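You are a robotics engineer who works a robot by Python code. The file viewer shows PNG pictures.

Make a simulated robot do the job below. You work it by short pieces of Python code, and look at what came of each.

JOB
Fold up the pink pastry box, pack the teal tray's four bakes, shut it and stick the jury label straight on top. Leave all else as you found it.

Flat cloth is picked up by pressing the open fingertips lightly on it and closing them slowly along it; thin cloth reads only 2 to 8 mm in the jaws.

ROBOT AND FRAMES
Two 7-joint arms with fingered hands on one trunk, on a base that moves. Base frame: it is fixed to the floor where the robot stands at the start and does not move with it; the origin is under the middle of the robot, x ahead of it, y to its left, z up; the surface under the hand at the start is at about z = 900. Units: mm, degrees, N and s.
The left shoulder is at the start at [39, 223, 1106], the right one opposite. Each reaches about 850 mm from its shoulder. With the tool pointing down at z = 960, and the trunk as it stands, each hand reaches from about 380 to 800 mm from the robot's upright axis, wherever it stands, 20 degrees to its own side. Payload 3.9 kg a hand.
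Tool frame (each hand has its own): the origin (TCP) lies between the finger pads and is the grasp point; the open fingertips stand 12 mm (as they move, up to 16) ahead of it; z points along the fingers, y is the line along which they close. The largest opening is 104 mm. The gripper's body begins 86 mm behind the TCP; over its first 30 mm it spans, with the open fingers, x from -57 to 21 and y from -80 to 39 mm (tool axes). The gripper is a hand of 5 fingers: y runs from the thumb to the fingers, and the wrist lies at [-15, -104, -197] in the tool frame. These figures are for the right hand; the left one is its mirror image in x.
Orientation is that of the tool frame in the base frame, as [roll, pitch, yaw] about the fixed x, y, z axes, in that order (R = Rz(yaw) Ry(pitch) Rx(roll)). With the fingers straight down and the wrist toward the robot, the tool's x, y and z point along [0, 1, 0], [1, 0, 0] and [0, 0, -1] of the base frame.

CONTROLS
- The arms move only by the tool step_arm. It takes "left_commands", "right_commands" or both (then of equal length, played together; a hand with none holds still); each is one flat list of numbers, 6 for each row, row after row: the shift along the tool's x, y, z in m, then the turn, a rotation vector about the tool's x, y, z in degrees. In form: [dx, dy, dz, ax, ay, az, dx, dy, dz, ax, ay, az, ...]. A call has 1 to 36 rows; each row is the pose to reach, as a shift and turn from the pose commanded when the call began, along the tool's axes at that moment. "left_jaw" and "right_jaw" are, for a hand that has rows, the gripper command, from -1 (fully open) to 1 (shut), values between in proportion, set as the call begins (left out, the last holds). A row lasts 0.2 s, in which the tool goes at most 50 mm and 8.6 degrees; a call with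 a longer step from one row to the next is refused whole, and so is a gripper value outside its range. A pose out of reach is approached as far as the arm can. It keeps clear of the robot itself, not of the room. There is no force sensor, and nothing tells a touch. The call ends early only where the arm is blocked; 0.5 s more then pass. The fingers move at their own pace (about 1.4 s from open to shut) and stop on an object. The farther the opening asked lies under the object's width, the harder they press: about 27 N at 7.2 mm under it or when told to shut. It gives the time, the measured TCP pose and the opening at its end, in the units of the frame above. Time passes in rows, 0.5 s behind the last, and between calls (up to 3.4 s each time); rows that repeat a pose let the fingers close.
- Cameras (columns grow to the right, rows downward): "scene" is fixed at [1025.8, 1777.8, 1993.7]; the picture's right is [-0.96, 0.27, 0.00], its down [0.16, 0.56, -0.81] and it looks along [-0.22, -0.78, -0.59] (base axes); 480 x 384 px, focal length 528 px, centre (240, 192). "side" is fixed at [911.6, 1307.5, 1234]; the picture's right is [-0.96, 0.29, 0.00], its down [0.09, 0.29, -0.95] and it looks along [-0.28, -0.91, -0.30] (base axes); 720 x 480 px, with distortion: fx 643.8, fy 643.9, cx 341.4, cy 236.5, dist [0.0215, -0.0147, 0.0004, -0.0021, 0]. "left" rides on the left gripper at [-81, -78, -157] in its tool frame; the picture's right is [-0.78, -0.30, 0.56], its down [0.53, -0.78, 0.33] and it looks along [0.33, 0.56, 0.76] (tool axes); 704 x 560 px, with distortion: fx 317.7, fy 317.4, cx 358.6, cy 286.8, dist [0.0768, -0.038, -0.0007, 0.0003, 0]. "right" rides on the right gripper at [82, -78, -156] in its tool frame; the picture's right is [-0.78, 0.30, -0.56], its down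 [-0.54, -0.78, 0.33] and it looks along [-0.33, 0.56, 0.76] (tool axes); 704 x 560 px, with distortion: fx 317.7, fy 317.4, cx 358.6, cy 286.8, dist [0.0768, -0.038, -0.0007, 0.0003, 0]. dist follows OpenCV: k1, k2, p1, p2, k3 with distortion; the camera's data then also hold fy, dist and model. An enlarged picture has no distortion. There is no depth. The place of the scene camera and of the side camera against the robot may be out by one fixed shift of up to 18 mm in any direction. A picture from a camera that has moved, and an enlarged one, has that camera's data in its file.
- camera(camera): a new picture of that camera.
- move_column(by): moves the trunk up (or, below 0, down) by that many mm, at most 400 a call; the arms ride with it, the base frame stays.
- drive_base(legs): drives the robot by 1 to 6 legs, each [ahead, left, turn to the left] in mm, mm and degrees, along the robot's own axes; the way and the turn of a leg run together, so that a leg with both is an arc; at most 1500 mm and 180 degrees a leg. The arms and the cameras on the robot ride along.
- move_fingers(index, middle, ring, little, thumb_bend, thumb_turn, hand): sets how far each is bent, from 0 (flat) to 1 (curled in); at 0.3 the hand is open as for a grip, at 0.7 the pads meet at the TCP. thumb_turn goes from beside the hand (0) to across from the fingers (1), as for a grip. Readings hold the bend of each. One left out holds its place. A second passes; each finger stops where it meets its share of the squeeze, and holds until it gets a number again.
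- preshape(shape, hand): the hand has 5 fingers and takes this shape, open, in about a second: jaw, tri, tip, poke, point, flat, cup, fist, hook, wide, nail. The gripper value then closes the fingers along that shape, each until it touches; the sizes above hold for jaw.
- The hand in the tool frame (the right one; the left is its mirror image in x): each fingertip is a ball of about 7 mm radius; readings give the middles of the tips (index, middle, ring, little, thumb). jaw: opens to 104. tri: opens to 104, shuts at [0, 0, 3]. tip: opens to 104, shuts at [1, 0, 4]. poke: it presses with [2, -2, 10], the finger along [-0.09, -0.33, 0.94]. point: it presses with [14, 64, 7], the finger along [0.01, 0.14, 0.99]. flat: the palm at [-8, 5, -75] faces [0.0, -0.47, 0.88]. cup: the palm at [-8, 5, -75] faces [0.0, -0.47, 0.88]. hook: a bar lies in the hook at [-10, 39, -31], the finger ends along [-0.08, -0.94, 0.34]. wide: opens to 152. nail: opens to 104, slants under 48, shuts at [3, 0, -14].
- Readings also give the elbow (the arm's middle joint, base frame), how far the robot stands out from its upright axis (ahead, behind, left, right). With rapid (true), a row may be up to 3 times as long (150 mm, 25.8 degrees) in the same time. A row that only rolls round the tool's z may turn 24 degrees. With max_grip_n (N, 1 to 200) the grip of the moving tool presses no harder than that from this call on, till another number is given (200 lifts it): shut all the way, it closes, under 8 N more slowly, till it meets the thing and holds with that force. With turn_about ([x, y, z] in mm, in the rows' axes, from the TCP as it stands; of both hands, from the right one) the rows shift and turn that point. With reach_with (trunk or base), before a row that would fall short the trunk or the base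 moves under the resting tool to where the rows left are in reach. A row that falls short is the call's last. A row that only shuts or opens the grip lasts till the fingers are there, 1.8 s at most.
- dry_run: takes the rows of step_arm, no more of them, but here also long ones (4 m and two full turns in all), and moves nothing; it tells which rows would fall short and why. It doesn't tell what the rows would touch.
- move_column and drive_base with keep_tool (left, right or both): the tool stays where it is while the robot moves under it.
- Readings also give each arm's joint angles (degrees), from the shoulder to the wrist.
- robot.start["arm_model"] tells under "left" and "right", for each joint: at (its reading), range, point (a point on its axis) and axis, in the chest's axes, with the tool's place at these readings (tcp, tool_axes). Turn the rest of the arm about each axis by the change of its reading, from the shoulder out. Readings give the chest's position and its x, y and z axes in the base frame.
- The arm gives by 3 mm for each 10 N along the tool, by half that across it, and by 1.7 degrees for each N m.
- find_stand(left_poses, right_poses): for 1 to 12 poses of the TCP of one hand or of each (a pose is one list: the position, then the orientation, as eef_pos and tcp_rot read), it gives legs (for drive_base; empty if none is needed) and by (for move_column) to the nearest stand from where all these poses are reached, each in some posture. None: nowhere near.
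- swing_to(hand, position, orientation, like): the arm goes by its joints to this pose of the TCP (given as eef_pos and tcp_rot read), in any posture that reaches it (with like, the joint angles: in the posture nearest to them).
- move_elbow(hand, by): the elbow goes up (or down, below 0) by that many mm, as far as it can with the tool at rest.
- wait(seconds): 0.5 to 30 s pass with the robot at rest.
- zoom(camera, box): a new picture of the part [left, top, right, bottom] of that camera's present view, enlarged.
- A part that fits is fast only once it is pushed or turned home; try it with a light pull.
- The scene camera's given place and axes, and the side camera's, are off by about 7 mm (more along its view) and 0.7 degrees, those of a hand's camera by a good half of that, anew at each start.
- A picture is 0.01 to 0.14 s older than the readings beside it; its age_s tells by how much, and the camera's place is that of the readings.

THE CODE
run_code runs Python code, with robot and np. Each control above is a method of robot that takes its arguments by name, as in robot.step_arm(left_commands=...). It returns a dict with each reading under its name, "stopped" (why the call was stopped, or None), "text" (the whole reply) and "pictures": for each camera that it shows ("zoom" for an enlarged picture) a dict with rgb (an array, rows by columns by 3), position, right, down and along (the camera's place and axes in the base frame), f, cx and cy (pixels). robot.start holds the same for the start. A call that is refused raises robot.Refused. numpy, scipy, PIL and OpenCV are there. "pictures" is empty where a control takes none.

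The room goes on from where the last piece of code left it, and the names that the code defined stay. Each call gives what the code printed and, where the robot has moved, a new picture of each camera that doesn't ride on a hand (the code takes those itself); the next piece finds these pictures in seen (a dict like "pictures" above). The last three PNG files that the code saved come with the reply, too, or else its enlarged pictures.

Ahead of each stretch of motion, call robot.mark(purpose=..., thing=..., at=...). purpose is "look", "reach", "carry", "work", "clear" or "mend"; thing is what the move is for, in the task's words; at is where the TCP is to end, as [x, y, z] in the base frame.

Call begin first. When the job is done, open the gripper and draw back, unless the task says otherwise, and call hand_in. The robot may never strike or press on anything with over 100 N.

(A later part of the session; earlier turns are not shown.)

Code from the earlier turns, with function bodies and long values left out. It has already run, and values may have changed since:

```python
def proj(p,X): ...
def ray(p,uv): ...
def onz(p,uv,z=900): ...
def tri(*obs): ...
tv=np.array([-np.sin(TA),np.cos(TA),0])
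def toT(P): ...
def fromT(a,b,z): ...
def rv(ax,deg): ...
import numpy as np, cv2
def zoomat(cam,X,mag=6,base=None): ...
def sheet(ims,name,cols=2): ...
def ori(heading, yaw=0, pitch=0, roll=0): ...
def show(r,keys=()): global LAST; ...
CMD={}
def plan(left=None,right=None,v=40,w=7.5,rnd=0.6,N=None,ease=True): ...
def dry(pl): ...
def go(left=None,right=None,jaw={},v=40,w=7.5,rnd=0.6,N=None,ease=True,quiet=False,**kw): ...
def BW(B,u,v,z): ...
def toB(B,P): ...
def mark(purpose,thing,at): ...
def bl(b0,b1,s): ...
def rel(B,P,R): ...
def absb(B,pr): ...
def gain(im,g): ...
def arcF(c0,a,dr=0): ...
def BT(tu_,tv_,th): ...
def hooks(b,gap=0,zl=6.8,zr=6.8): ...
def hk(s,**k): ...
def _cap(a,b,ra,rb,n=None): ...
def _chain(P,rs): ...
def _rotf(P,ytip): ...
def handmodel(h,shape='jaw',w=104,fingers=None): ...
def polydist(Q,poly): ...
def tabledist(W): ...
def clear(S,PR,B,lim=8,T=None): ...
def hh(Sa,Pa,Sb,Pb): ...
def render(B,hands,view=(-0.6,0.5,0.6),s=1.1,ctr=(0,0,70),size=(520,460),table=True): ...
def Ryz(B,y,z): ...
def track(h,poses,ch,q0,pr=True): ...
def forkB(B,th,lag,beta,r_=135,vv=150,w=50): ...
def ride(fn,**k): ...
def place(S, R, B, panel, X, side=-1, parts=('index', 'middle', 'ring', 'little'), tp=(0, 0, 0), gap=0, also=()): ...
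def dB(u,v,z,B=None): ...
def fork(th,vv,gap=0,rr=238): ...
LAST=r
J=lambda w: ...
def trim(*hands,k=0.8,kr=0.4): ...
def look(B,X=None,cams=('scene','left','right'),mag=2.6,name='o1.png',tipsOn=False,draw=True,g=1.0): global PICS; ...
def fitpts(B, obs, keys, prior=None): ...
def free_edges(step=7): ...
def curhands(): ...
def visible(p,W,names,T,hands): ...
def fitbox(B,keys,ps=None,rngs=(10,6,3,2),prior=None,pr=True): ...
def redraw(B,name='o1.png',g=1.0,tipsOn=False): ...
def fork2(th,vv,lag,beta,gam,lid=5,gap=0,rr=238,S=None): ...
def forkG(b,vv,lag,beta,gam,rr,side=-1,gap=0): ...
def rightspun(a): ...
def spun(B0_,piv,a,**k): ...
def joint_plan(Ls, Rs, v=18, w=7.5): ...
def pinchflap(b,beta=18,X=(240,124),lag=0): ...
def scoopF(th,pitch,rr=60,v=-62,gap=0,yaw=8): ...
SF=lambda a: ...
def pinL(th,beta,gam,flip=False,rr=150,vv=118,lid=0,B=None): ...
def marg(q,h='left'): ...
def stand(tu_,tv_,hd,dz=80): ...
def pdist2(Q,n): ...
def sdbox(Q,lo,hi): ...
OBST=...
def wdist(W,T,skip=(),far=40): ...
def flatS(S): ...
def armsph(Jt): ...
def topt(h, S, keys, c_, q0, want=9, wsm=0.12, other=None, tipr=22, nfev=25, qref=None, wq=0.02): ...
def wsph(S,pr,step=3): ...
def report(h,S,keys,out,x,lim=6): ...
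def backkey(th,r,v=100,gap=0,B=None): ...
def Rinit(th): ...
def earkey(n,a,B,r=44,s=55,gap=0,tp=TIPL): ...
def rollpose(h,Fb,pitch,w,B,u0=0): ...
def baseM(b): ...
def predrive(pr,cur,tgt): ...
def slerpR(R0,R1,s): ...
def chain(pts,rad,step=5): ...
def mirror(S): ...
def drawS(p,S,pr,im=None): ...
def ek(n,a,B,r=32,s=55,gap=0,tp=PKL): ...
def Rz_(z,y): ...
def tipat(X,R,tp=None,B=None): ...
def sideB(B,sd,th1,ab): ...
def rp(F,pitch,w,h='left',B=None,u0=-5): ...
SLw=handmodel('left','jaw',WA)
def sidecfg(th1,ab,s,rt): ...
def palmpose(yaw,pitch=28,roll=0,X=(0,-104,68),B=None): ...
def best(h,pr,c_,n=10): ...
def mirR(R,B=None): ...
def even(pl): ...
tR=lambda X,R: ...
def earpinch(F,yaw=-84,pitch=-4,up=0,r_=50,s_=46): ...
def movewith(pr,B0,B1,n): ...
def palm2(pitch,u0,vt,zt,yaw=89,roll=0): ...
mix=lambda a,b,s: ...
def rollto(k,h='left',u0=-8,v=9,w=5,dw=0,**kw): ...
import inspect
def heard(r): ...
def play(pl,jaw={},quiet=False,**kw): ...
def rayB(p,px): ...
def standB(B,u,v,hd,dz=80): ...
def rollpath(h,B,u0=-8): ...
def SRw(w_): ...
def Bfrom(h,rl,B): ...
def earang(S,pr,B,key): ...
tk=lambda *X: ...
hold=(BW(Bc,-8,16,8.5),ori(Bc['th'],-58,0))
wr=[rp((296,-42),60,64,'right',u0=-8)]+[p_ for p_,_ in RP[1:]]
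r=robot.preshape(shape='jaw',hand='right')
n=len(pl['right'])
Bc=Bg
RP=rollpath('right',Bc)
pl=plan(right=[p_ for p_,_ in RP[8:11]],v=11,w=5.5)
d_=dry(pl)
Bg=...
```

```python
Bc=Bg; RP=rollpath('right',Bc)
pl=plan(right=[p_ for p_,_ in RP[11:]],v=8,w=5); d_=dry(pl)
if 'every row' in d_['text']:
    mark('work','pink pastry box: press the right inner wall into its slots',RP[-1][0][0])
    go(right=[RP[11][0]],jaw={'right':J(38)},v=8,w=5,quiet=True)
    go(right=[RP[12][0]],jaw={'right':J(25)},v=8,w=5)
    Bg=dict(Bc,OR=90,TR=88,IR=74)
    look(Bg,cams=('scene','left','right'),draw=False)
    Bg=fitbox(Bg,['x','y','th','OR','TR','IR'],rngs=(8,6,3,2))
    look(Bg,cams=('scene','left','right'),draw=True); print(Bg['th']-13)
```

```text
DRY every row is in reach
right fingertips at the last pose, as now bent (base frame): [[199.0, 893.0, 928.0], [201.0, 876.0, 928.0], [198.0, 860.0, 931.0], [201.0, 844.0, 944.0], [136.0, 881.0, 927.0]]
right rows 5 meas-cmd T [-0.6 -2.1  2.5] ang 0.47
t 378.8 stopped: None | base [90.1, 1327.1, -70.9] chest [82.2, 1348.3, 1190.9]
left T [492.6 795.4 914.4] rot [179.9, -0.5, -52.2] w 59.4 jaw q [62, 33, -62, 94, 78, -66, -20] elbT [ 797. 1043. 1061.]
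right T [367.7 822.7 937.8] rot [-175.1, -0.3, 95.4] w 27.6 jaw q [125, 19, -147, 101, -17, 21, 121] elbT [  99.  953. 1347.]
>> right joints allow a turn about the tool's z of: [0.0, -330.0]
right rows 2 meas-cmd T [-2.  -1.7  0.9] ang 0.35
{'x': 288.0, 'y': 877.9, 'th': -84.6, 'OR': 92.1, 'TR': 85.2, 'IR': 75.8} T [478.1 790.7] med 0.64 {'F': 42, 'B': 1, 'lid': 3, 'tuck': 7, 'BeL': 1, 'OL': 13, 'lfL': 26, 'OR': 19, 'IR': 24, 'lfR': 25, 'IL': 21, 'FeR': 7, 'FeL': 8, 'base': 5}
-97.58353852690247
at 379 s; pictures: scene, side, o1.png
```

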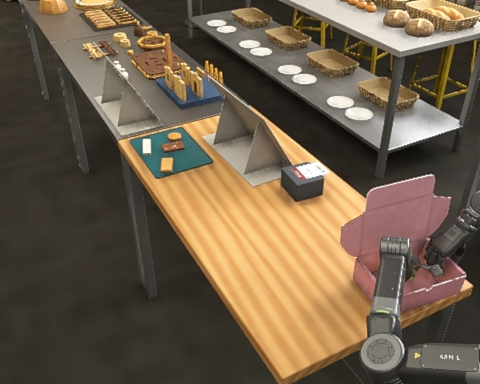

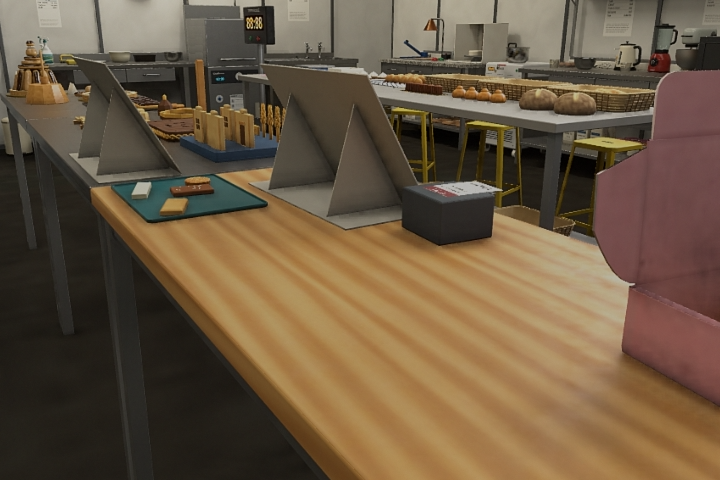

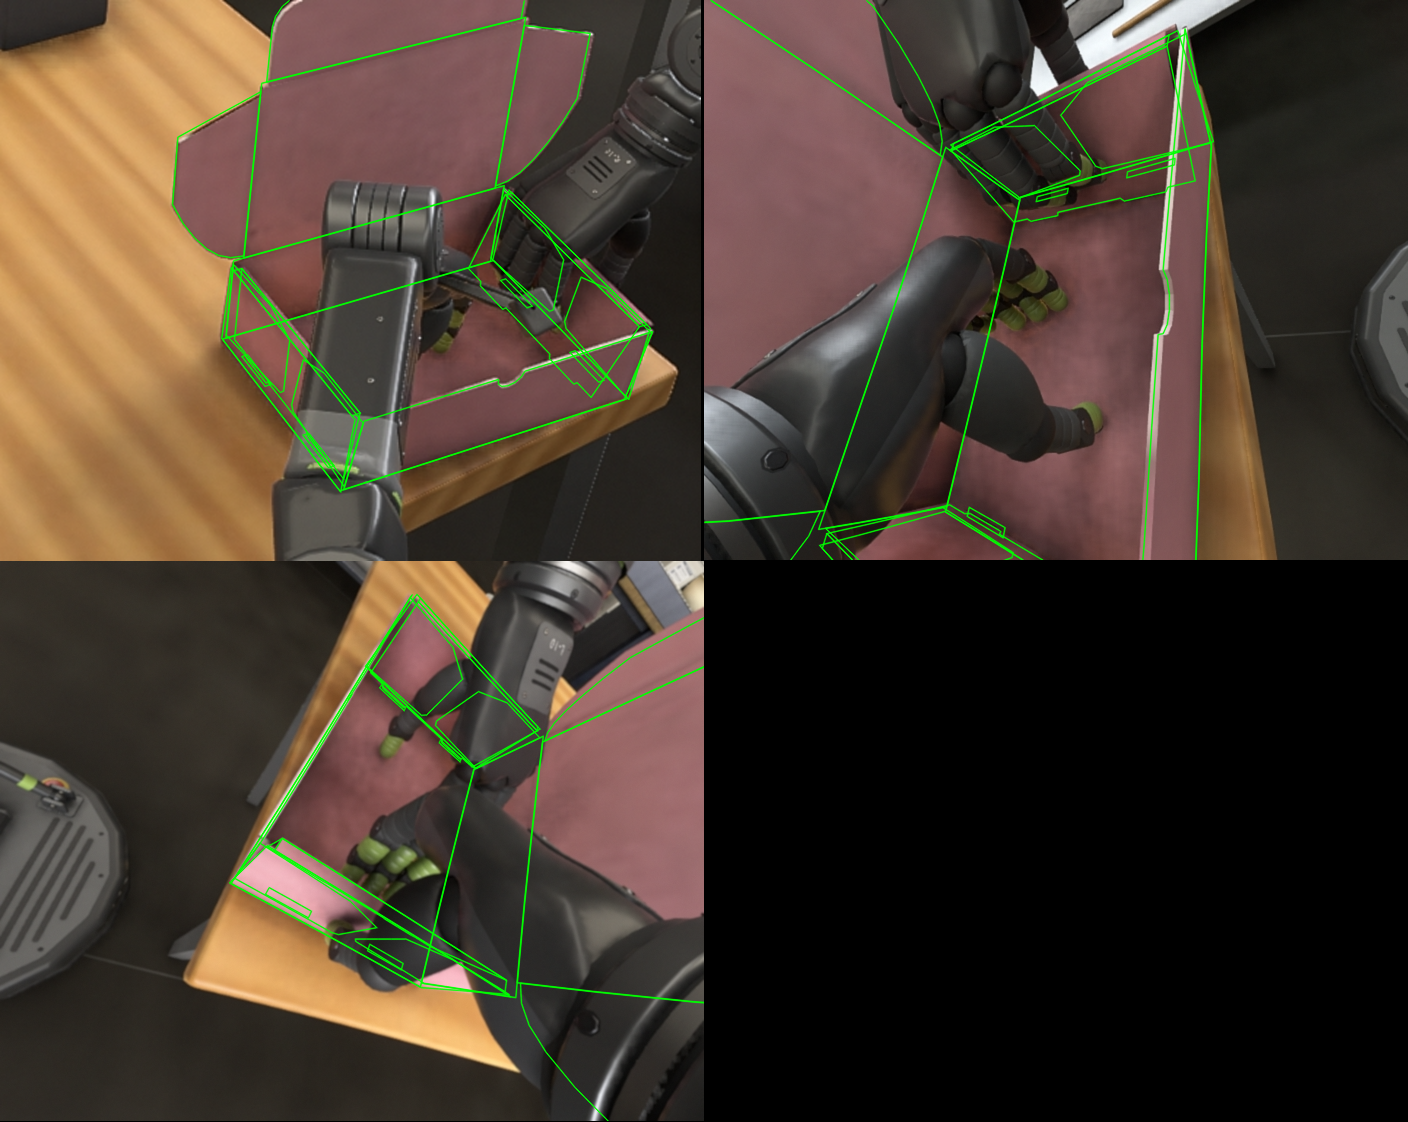

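```python
Bc=Bg; RP=rollpath('right',Bc)
fin=RP[-1][0]
go(right=[fin],jaw={'right':1},N=4)
print(LAST['right_fingertips'])
go(right=[(fin[0]+[0,0,-6],fin[1])],N=3)
Bg=dict(Bc,OR=90,TR=88,IR=92)
a=zoomat('left',BW(Bc,-10,-116,20),4); b=zoomat('right',BW(Bc,-75,-120,72),6)
look(Bg,cams=('scene','left','right'),draw=False)
sheet([np.ascontiguousarray(gain(x['rgb'],1.5)) for x in (a,b)],'o2.png',2)
```

```text
t 380.1 stopped: None | base [90.2, 1327.2, -70.9] chest [82.1, 1348.6, 1190.4]
left T [492.1 795.7 915.5] rot [179.8, -0.6, -52.1] w 59.7 jaw q [62, 33, -62, 94, 78, -66, -20] elbT [ 799. 1045. 1062.]
right T [362.6 822.7 936.9] rot [178.1, 0.3, 95.1] w 20.8 jaw q [121, 27, -144, 104, -18, 17, 116] elbT [  56.  953. 1327.]
>> right joints allow a turn about the tool's z of: [10.0, -330.0]
right rows 4 meas-cmd T [ 0.6 -2.6  5.9] ang 0.45
[[6.4, 14.9, 3.5], [-11.7, 15.7, 3.2], [-26.8, 16.4, -1.1], [-41.1, 16.8, -11.9], [0.1, -10.4, -0.6]]
t 381.1 stopped: None | base [90.1, 1327.2, -70.9] chest [81.1, 1348.9, 1192.0]
left T [491.8 795.9 915.5] rot [179.8, -0.7, -52.0] w 60.2 jaw q [62, 33, -62, 94, 77, -66, -20] elbT [ 801. 1043. 1055.]
right T [361.6 823.4 935.5] rot [177.8, 0.3, 95.2] w 16.7 jaw q [121, 27, -144, 104, -18, 17, 115] elbT [  55.  953. 1320.]
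>> right joints allow a turn about the tool's z of: [10.0, -330.0]
right rows 3 meas-cmd T [-0.4 -1.9 10.5] ang 0.42
at 381 s; pictures: scene, side, o1.png, o2.png
```

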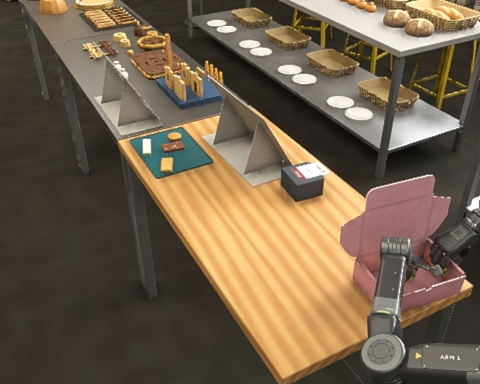

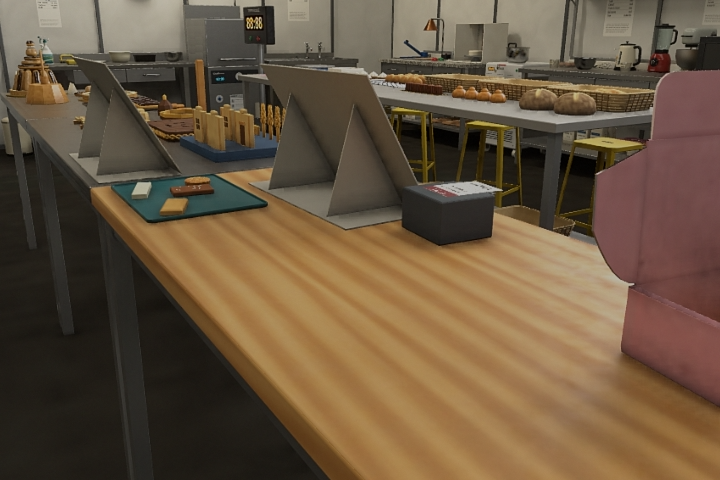

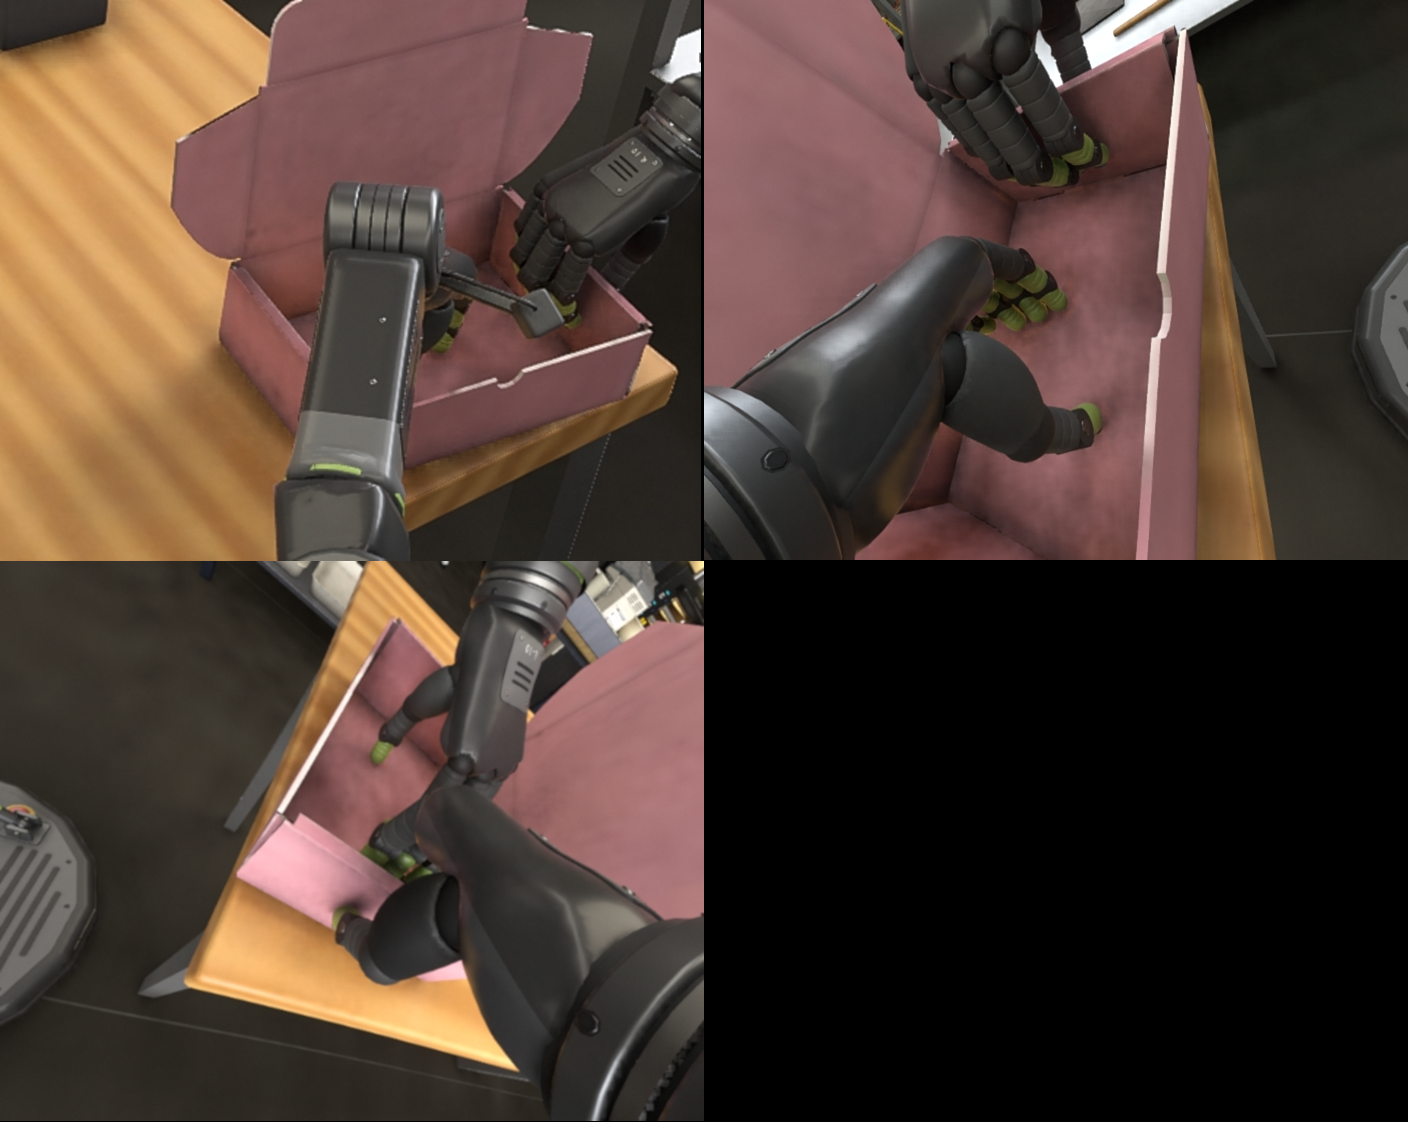

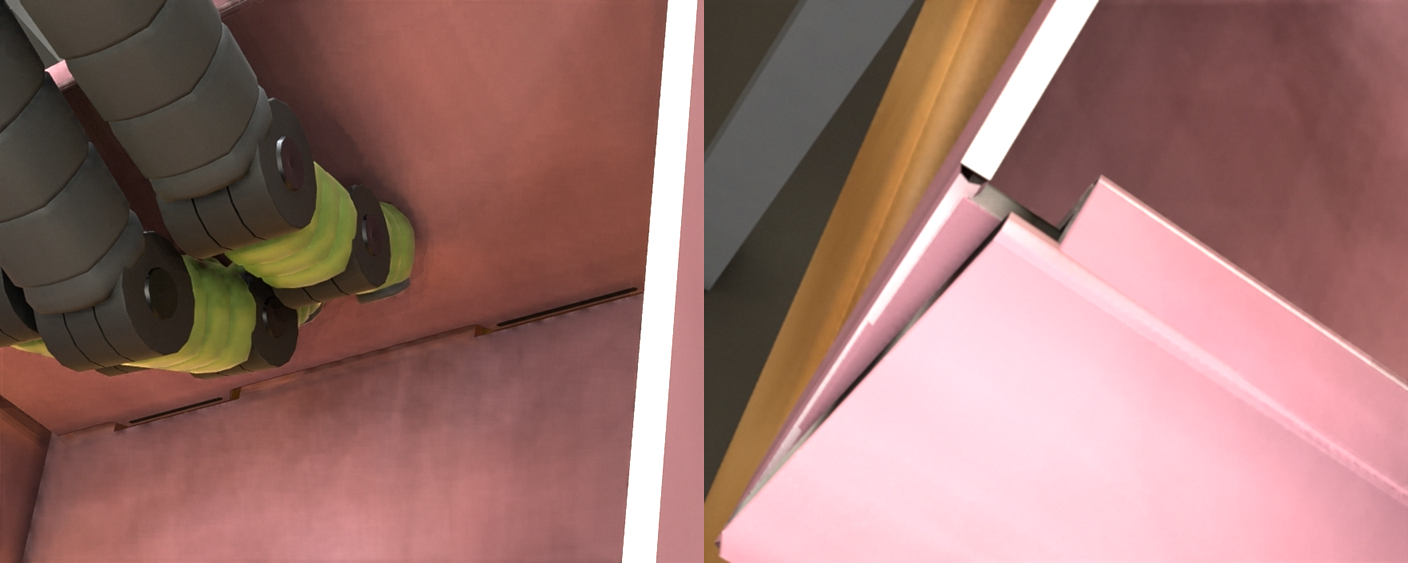

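```python
a=zoomat('left',BW(Bc,-40,-116,3),6); a2=zoomat('left',BW(Bc,40,-116,3),6)
print(toB(Bc,np.array(a['position'])))
X=BW(Bc,-40,-116,3)
for nm,dd in (('u',(1,0,0)),('v',(0,1,0)),('z',(0,0,1))):
    print(nm,np.round(np.array(proj(a,BW(Bc,-40+dd[0],-116+dd[1],3+dd[2])))-np.array(proj(a,X)),1))
im=cv2.resize(np.asarray(a['rgb'])[200:360,200:500],None,fx=4,fy=4,interpolation=cv2.INTER_CUBIC)
im2=cv2.resize(np.asarray(a2['rgb'])[200:360,200:500],None,fx=4,fy=4,interpolation=cv2.INTER_CUBIC)
sheet([gain(im,1.7),gain(im2,1.7)],'o1.png',1)
```

```text
[-119.7   31.4  171.3]
u [-8.6  2.3]
v [-0.8  7.5]
z [-3.4 -5.5]
at 381 s; pictures: o1.png
```

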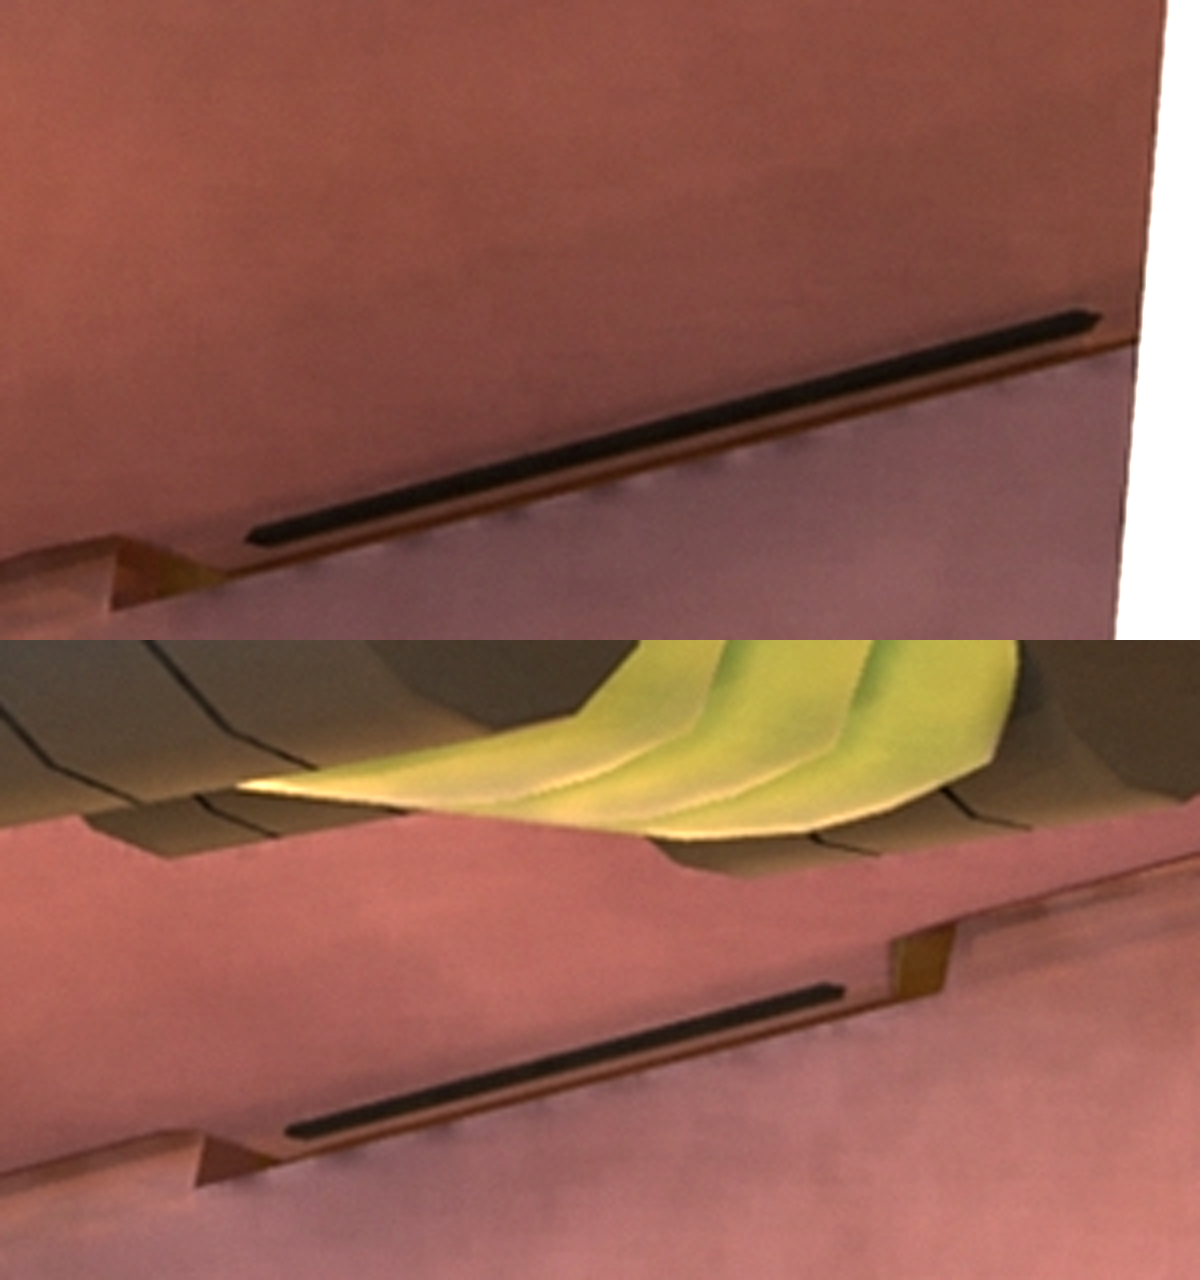

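```python
Bc=dict(Bg,OR=90,TR=88,IR=92,OL=90,TL=88,IL=92,FeR=90,BeR=90,FeL=90,BeL=90)
PR,RR=CMD['right']; PL,RL=CMD['left']
Rl=ori(Bc['th'],-90,2); Rr=ori(Bc['th'],90,2)
wl=[(PL+[0,0,40],RL),(BW(Bc,-6,50,104),slerpR(RL,Rl,0.6)),(BW(Bc,-3,112,104),Rl),(BW(Bc,-2,120,70),Rl),(BW(Bc,-2,120,36),Rl)]
pl=plan(left=wl,v=24,rnd=0.4); n=len(pl['left'])
r1=(PR+[0,0,8],RR); r2=(BW(Bc,-2,-120,36),Rr)
pl['right']=[mix(CMD['right'],r1,min(1,(i+1)/2)) if i<5 else mix(r1,r2,min(1,(i-4)/4)) for i in range(n)]
print([clear(SLw,p_,Bc,6) for p_ in pl['left']])
d_=dry(pl)
if 'every row' in d_['text']:
    pa={h:pl[h][:4] for h in pl}; pb={h:pl[h][4:] for h in pl}
    mark('reach','pink pastry box: left side wall, to carry it',wl[-1][0])
    play(pa,jaw={'right':J(32),'left':J(56)},quiet=True)
    a=zoomat('left',BW(Bc,-10,-116,20),4); b=zoomat('right',BW(Bc,-75,-120,72),6)
    sheet([np.ascontiguousarray(gain(x['rgb'],1.3)) for x in (a,b)],'o2.png',2)
```

```text
[{'index/base': -1.6, 'middle/base': -0.4, 'ring/base': -0.0, 'thumb/base': -0.5, 'index/table': 1.4, 'middle/table': 2.6, 'ring/table': 3.0, 'thumb/table': 2.5}, {}, {}, {}, {}, {}, {}, {}, {}, {}, {}, {}]
DRY every row is in reach
left fingertips at the last pose, as now bent (base frame): [[369.0, 893.0, 933.0], [370.0, 876.0, 934.0], [369.0, 859.0, 937.0], [369.0, 844.0, 949.0], [444.0, 894.0, 931.0]]
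right fingertips at the last pose, as now bent (base frame): [[179.0, 873.0, 935.0], [182.0, 857.0, 935.0], [183.0, 841.0, 938.0], [185.0, 825.0, 949.0], [162.0, 866.0, 937.0]]
left rows 4 meas-cmd T [-0.6  0.6 -1.4] ang 0.37
right rows 4 meas-cmd T [ 0.6 -3.7  1. ] ang 0.35
at 383 s; pictures: scene, side, o2.png
```

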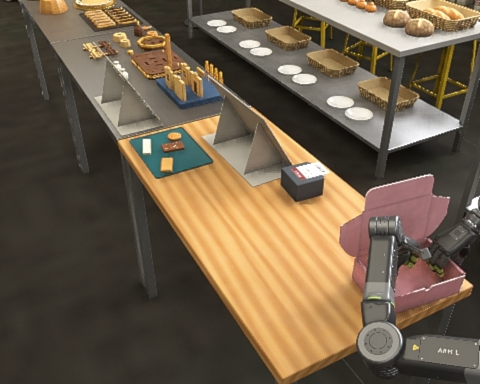

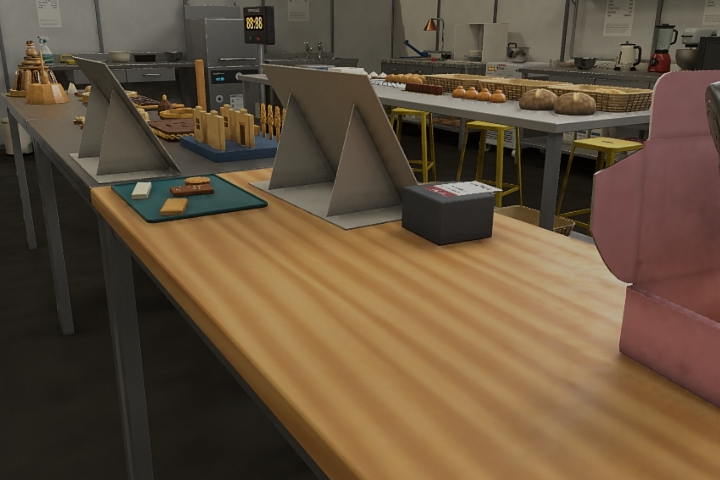

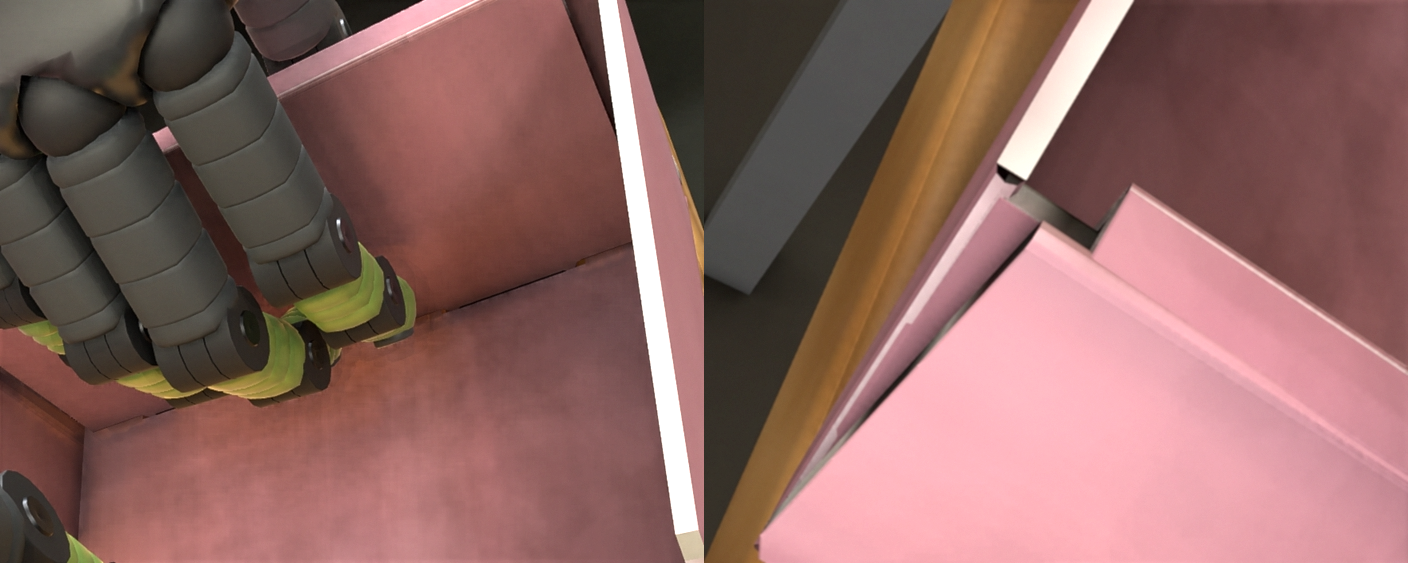

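```python
look(Bc,cams=('scene','side','left','right'),draw=False)
Bg=fitbox(Bc,['x','y','th','F','B'],rngs=(10,6,3,2)); Bc=Bg
Rl=ori(Bc['th'],-90,2); Rr=ori(Bc['th'],90,2)
trim('left','right',k=0.6)
wl=[(BW(Bc,-4,108,104),Rl),(BW(Bc,-2,120,70),Rl),(BW(Bc,-2,120,36),Rl)]
pl=plan(left=wl,v=24,rnd=0.4); n=len(pl['left']); r2=(BW(Bc,-2,-120,36),Rr)
pl['right']=[mix(CMD['right'],r2,min(1,(i+1)/4)) for i in range(n)]
print([clear(SLw,p_,Bc,6) for p_ in pl['left']])
d_=dry(pl)
if 'every row' in d_['text']:
    play(pl,jaw={'left':J(44)})
look(Bc,cams=('scene','left','right'),draw=True)
t1=zoomat('scene',fromT(790,-205,905),4.2); t2=zoomat('side',fromT(790,-205,905),3.4)
sheet([cv2.resize(np.asarray(t1['rgb']),None,fx=2,fy=2,interpolation=cv2.INTER_CUBIC)],'o2.png',1); sheet([cv2.resize(np.asarray(t2['rgb']),None,fx=1.6,fy=1.6,interpolation=cv2.INTER_CUBIC)],'o3.png',1)
```

```text
{'x': 291.4, 'y': 877.0, 'th': -84.4, 'F': 86.8, 'B': 85.8} T [481.2 789. ] med 0.62 {'F': 48, 'B': 5, 'lid': 4, 'tuck': 11, 'OL': 25, 'lfL': 57, 'IR': 20, 'lfR': 48, 'BeL': 6, 'IL': 40, 'OR': 14, 'base': 13, 'FeL': 4}
[{}, {}, {'thumb/OL': 3.9, 'thumb/TL': 2.6, 'thumb/IL': 2.6}, {}, {}, {}, {}, {}]
DRY every row is in reach
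left fingertips at the last pose, as now bent (base frame): [[375.0, 893.0, 933.0], [376.0, 876.0, 933.0], [377.0, 859.0, 937.0], [378.0, 845.0, 949.0], [446.0, 894.0, 932.0]]
right fingertips at the last pose, as now bent (base frame): [[194.0, 876.0, 933.0], [195.0, 859.0, 932.0], [197.0, 843.0, 936.0], [200.0, 827.0, 948.0], [148.0, 865.0, 932.0]]
t 385.5 stopped: None | base [90.2, 1327.2, -70.9] chest [82.7, 1345.8, 1191.3]
left T [600.5 774.9 937.2] rot [178.1, 0.0, -84.2] w 44.5 jaw q [67, 33, -54, 69, 100, -90, -73] elbT [ 798. 1032. 1083.]
right T [361.2 806.7 934.5] rot [177.9, -0.5, 95.7] w 32.8 jaw q [119, 28, -142, 99, -20, 21, 116] elbT [  53.  950. 1310.]
>> left joints allow a turn about the tool's z of: [100.0, -230.0]
>> right joints allow a turn about the tool's z of: [10.0, -330.0]
left rows 8 meas-cmd T [ 0.1 -0.6  1.2] ang 0.23
right rows 8 meas-cmd T [-1.2  0.3 -1.5] ang 0.52
at 386 s; pictures: scene, side, o1.png, o2.png, o3.png
```

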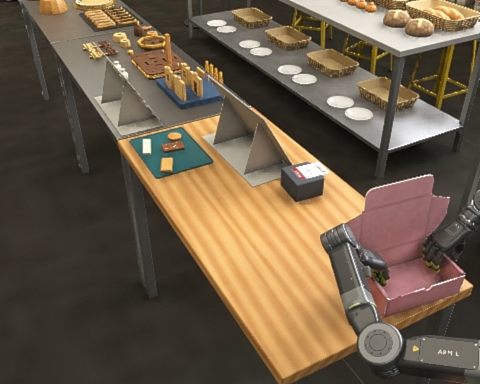

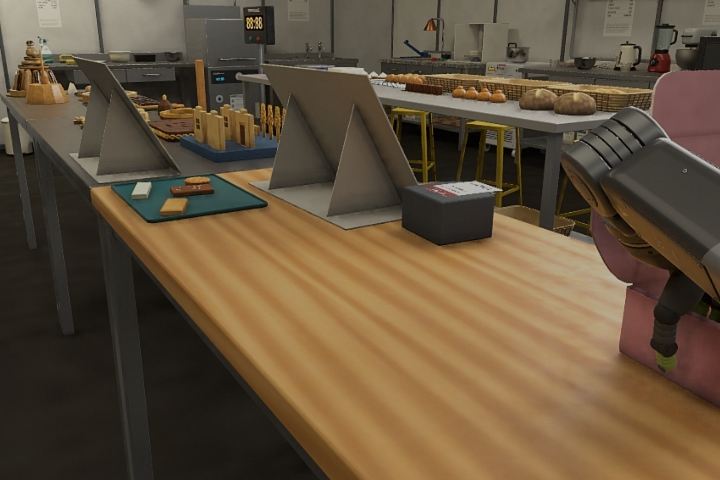

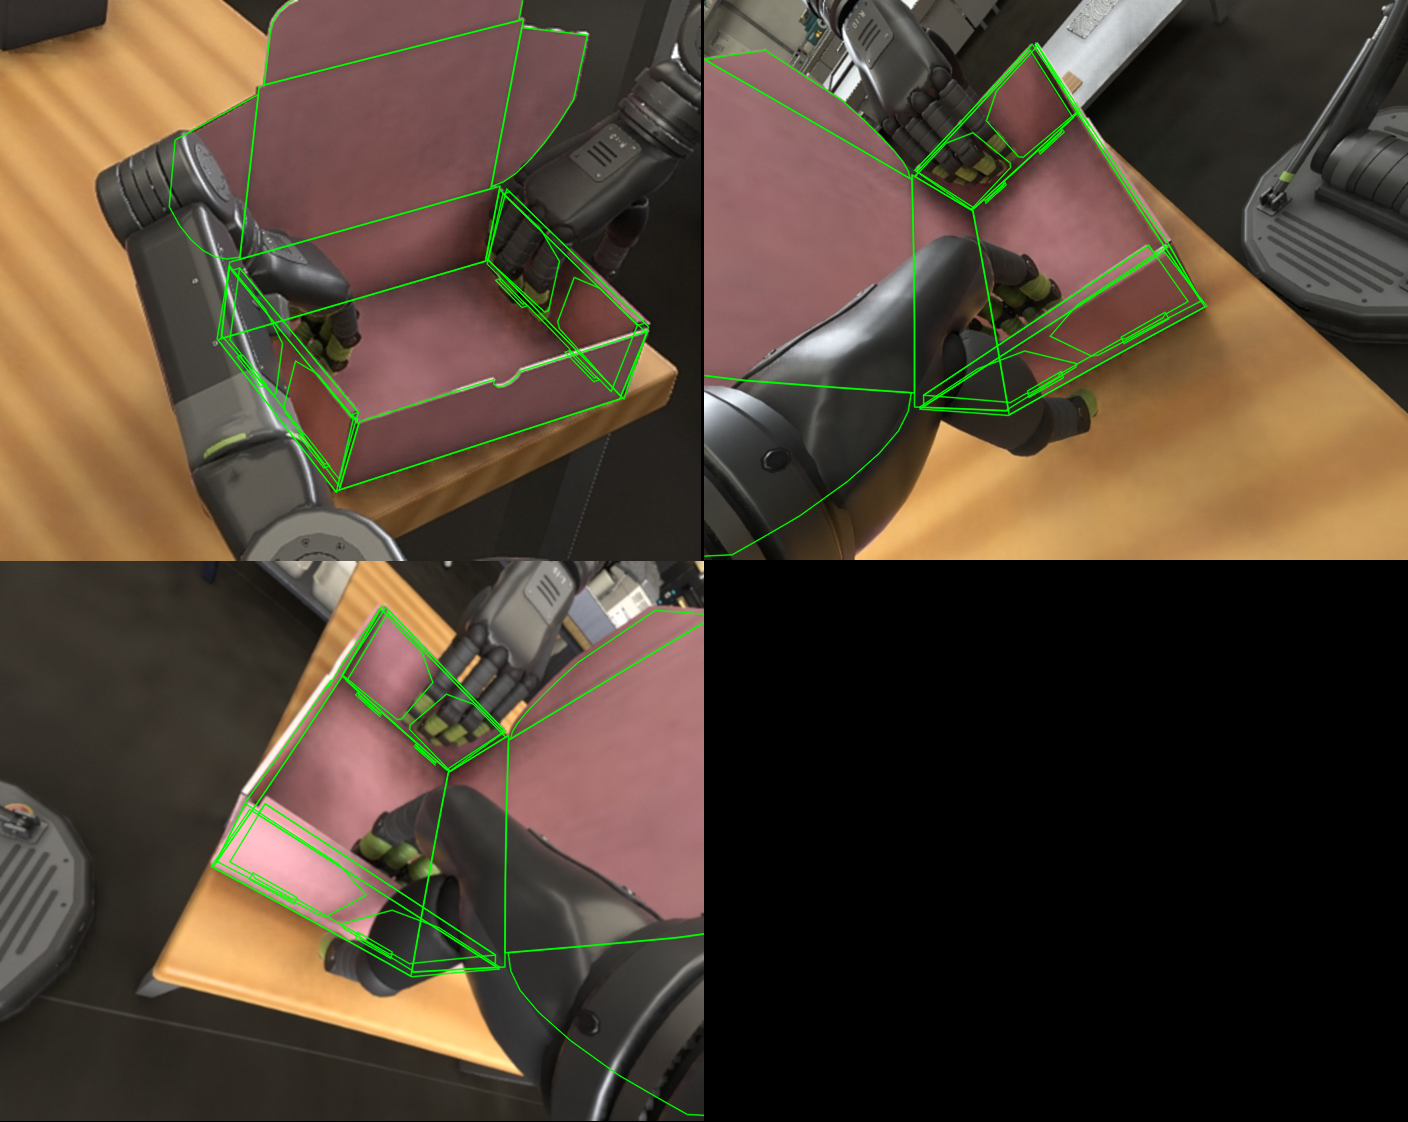

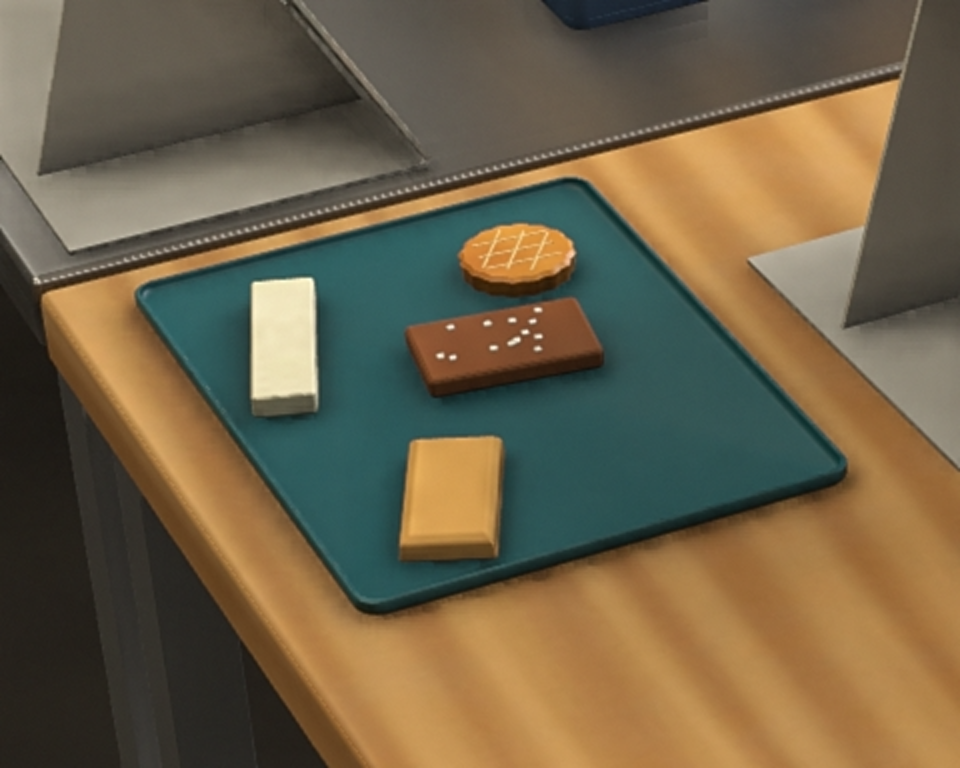

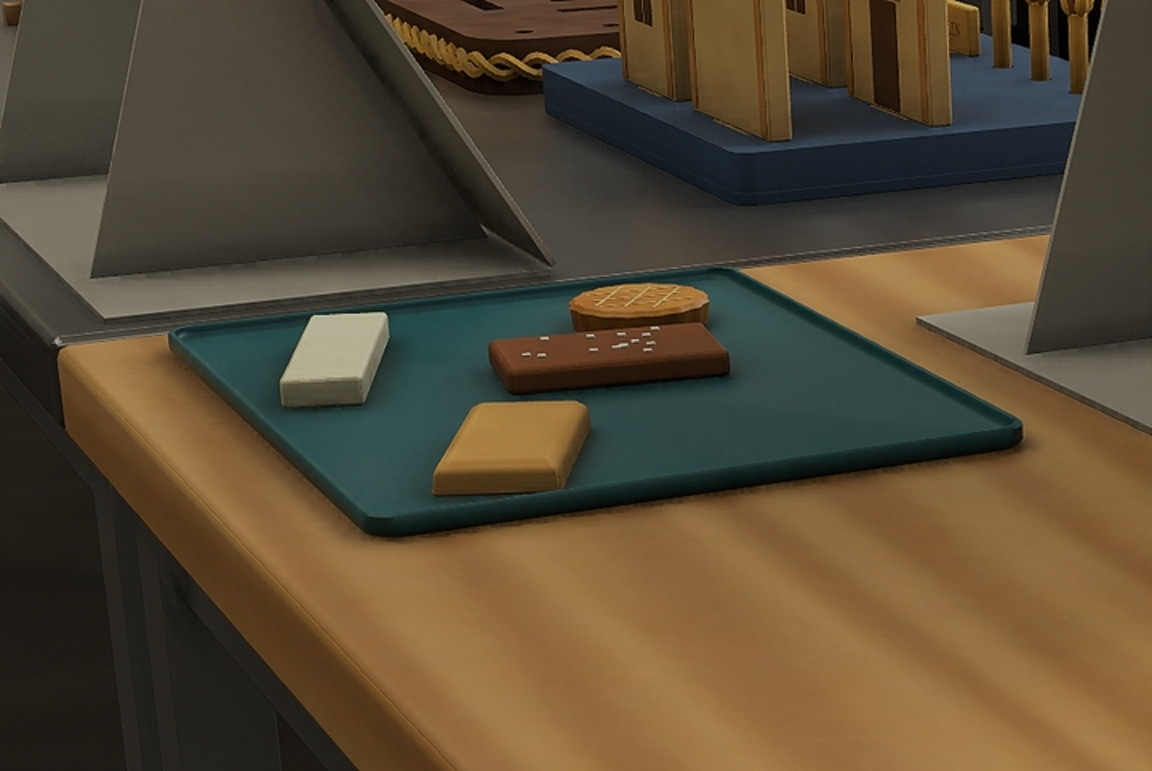

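```python
S_={'wh':[(251,283),(314,278),(317,395),(251,401)],'tan':[(411,440),(501,435),(494,541),(404,544)],'br':[(405,326),(577,298),(603,346),(429,379)],'tart':[(518,254),(460,257),(577,252)]}
D_={'wh':[(314,314),(387,312),(364,376),(281,379)],'tan':[(476,404),(586,401),(556,462),(441,463)],'br':[(488,340),(702,322),(730,350),(511,367)],'tart':[(640,298),(570,300),(710,298)]}
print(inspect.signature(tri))
for k in S_:
    print(k,[toT(onz(t1,np.array(x)/2,920))[:2].round().tolist() for x in S_[k]],[toT(onz(t2,np.array(x)/1.6,920))[:2].round().tolist() for x in D_[k]])
for nm,a_,b_ in (('wh',(252,416),(281,406)),('tan',(399,560),(432,495)),('br',(431,396),(511,393)),('st2a',(72,250),(92,320)),('st2b',(430,163),(555,266)),('foot',(38,174),(90,278)),('st1',(748,262),(917,320))):
    print(nm,toT(onz(t1,np.array(a_)/2,903))[:2].round(),toT(onz(t2,np.array(b_)/1.6,903))[:2].round())
print('tray',[toT(onz(t1,np.array(x)/2,910))[:2].round().tolist() for x in [(135,293),(578,177),(848,462),(368,606)]])
t3=zoomat('scene',fromT(800,-500,1000),3); t4=zoomat('side',fromT(800,-500,1000),3)
sheet([cv2.resize(np.asarray(t3['rgb']),(704,560),interpolation=cv2.INTER_CUBIC),np.asarray(t4['rgb'])],'o2.png',2)
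```

```text
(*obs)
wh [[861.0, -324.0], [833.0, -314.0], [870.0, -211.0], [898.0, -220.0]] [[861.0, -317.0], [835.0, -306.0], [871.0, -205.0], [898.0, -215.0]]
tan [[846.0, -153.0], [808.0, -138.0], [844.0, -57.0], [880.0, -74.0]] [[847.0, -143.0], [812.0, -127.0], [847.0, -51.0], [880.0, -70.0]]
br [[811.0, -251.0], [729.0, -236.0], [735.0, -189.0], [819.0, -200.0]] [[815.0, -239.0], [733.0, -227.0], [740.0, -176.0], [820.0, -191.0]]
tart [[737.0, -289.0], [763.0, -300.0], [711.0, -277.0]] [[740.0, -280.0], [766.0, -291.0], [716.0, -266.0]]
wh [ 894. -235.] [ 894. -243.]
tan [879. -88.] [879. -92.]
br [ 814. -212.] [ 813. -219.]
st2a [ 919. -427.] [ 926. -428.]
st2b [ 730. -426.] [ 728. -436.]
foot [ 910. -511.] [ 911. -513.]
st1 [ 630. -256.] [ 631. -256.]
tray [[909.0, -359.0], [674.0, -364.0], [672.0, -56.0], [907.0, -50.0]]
at 386 s; pictures: o2.png
```

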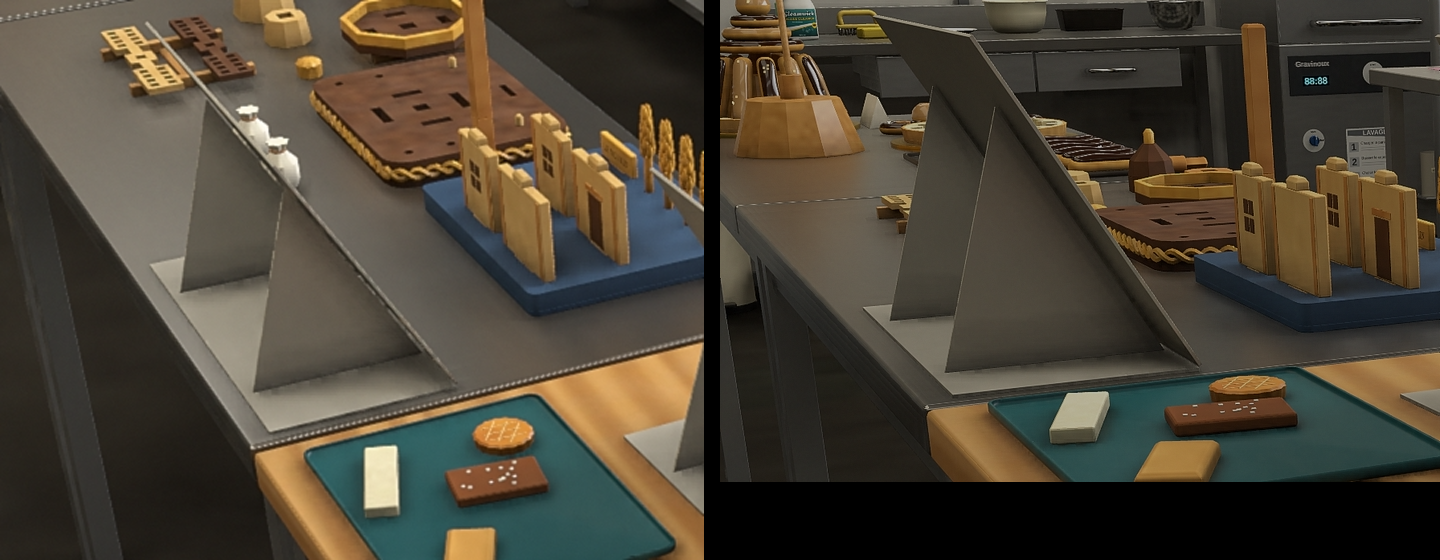

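```python
o1=tri((t4,(258,38)),(t3,(np.array([283,183])*np.array([480/704,384/560])))) if False else None
# top corner of the second stand from the side camera, in the plane t_v=-428
def onplaneT(p,px,tv_):
    o=ray(p,px); dv=np.array(o[1] if isinstance(o,tuple) else o); P=np.array(p['position']); s=(tv_-toT(P)[1])/(dv@np.array(list(tv[:2])+[0])); return P+s*dv
print(toT(onplaneT(t4,(258,38),-428)))
OBST.append(((725,-860,900),(925,-425,1150)))
cur=LAST['robot x, y, heading']
c=fromT(1250,60,0); tgtF=[c[0],c[1],13-180]
B3=dict(Bc,**BT(790,140,13-180))
relL=rel(Bc,*CMD['left']); relR=rel(Bc,*CMD['right'])
H=75
Lp=predrive(absb(dict(B3,z=900+H),relL),cur,tgtF); Rp=predrive(absb(dict(B3,z=900+H),relR),cur,tgtF)
cb=predrive((BW(B3,0,0,H),rv([0,0,1],B3['th'])),cur,tgtF); Bp=dict(Bc,x=cb[0][0],y=cb[0][1],z=900+H,th=np.degrees(np.arctan2(cb[1][1,0],cb[1][0,0])))
print(toT(cb[0]),Bp['th']-13)
def boxpath(Bs):
    return {'left':[absb(b,relL) for b in Bs],'right':[absb(b,relR) for b in Bs]}
ss=lambda s:s*s*(3-2*s)
Bs=[dict(Bc,**dict(bl(Bc,Bp,ss(max(0,(i-1)/9))),z=900+H*ss(min(1,i/7)))) for i in range(1,11)]
pl=boxpath(Bs); d_=dry(pl)
```

```text
[ 876.  -428.  1162.5]
[355.8 807.  975. ] -83.89999999999999
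DRY every row is in reach
left fingertips at the last pose, as now bent (base frame): [[249.0, 904.0, 1008.0], [253.0, 887.0, 1008.0], [258.0, 872.0, 1012.0], [262.0, 858.0, 1024.0], [306.0, 917.0, 1007.0]]
right fingertips at the last pose, as now bent (base frame): [[70.0, 842.0, 1007.0], [76.0, 826.0, 1007.0], [81.0, 811.0, 1011.0], [88.0, 796.0, 1023.0], [28.0, 821.0, 1007.0]]
at 386 s; pictures: scene, side
```

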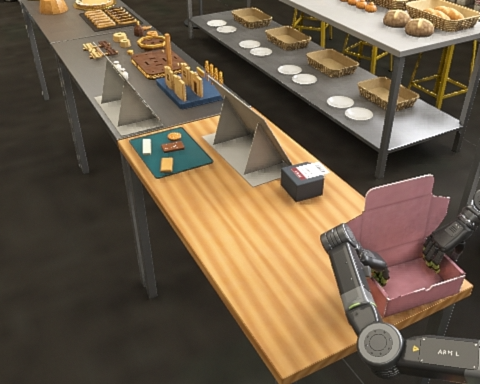

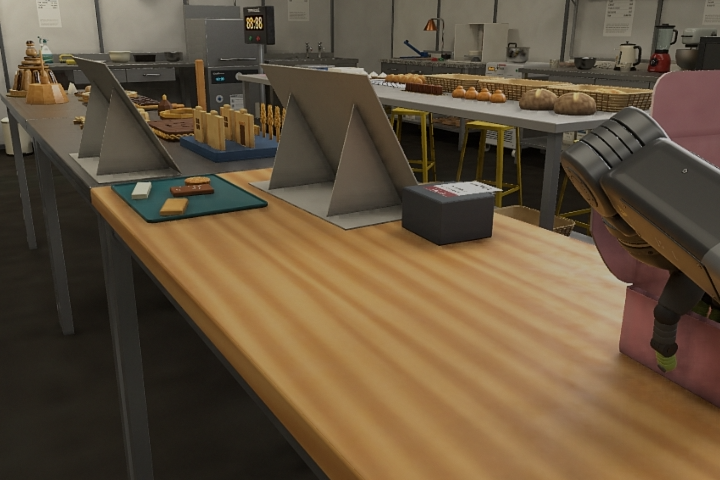

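```python
mark('carry','pink pastry box: to the teal tray',BW(B3,0,120,36))
go(left=[CMD['left']],right=[CMD['right']],jaw={'left':1,'right':1},N=3)
play(pl)
print(LAST['left_fingertips'],LAST['right_fingertips'])
Bc=Bs[-1]
look(Bc,cams=('scene','left','right'),draw=True)
```

```text
t 388.8 stopped: None | base [90.2, 1327.2, -70.9] chest [82.7, 1345.8, 1191.3]
left T [600.5 775.1 937. ] rot [178.2, 0.0, -84.5] w 8.2 jaw q [67, 32, -54, 68, 100, -90, -73] elbT [ 799. 1033. 1084.]
right T [361.2 806.8 934.6] rot [177.9, -0.5, 96.0] w 2.8 jaw q [119, 28, -141, 99, -20, 22, 116] elbT [  53.  950. 1310.]
>> left joints allow a turn about the tool's z of: [100.0, -230.0]
>> right joints allow a turn about the tool's z of: [10.0, -330.0]
left rows 3 meas-cmd T [ 0.1 -0.4  1. ] ang 0.22
right rows 3 meas-cmd T [-1.3  0.4 -1.4] ang 0.65
t 391.2 stopped: None | base [90.2, 1327.2, -70.9] chest [82.3, 1345.4, 1189.4]
left T [ 473.   821.4 1011.4] rot [178.2, -0.1, -71.0] w 7.1 jaw q [71, 30, -57, 94, 94, -80, -32] elbT [ 789. 1017. 1098.]
right T [ 235.2  796.7 1010.3] rot [177.8, -0.1, 109.6] w 2.8 jaw q [117, 50, -124, 93, -36, 57, 109] elbT [ -53. 1002. 1275.]
>> left joints allow a turn about the tool's z of: [140.0, -220.0]
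>> right joints allow a turn about the tool's z of: [40.0, -310.0]
left rows 10 meas-cmd T [-1.9 -0.4  0.4] ang 0.24
right rows 10 meas-cmd T [-1.1  0.5 -0.7] ang 0.55
[[-5.1, 10.9, 3.4], [11.3, 11.7, 4.0], [26.8, 13.2, -1.0], [42.3, 12.0, -11.7], [-0.1, -7.5, 2.4]] [[5.4, 6.7, 4.2], [-11.0, 6.1, 2.6], [-27.0, 5.4, -0.8], [-42.6, 6.4, -12.1], [0.1, -12.4, 2.3]]
at 391 s; pictures: scene, side, o1.png
```

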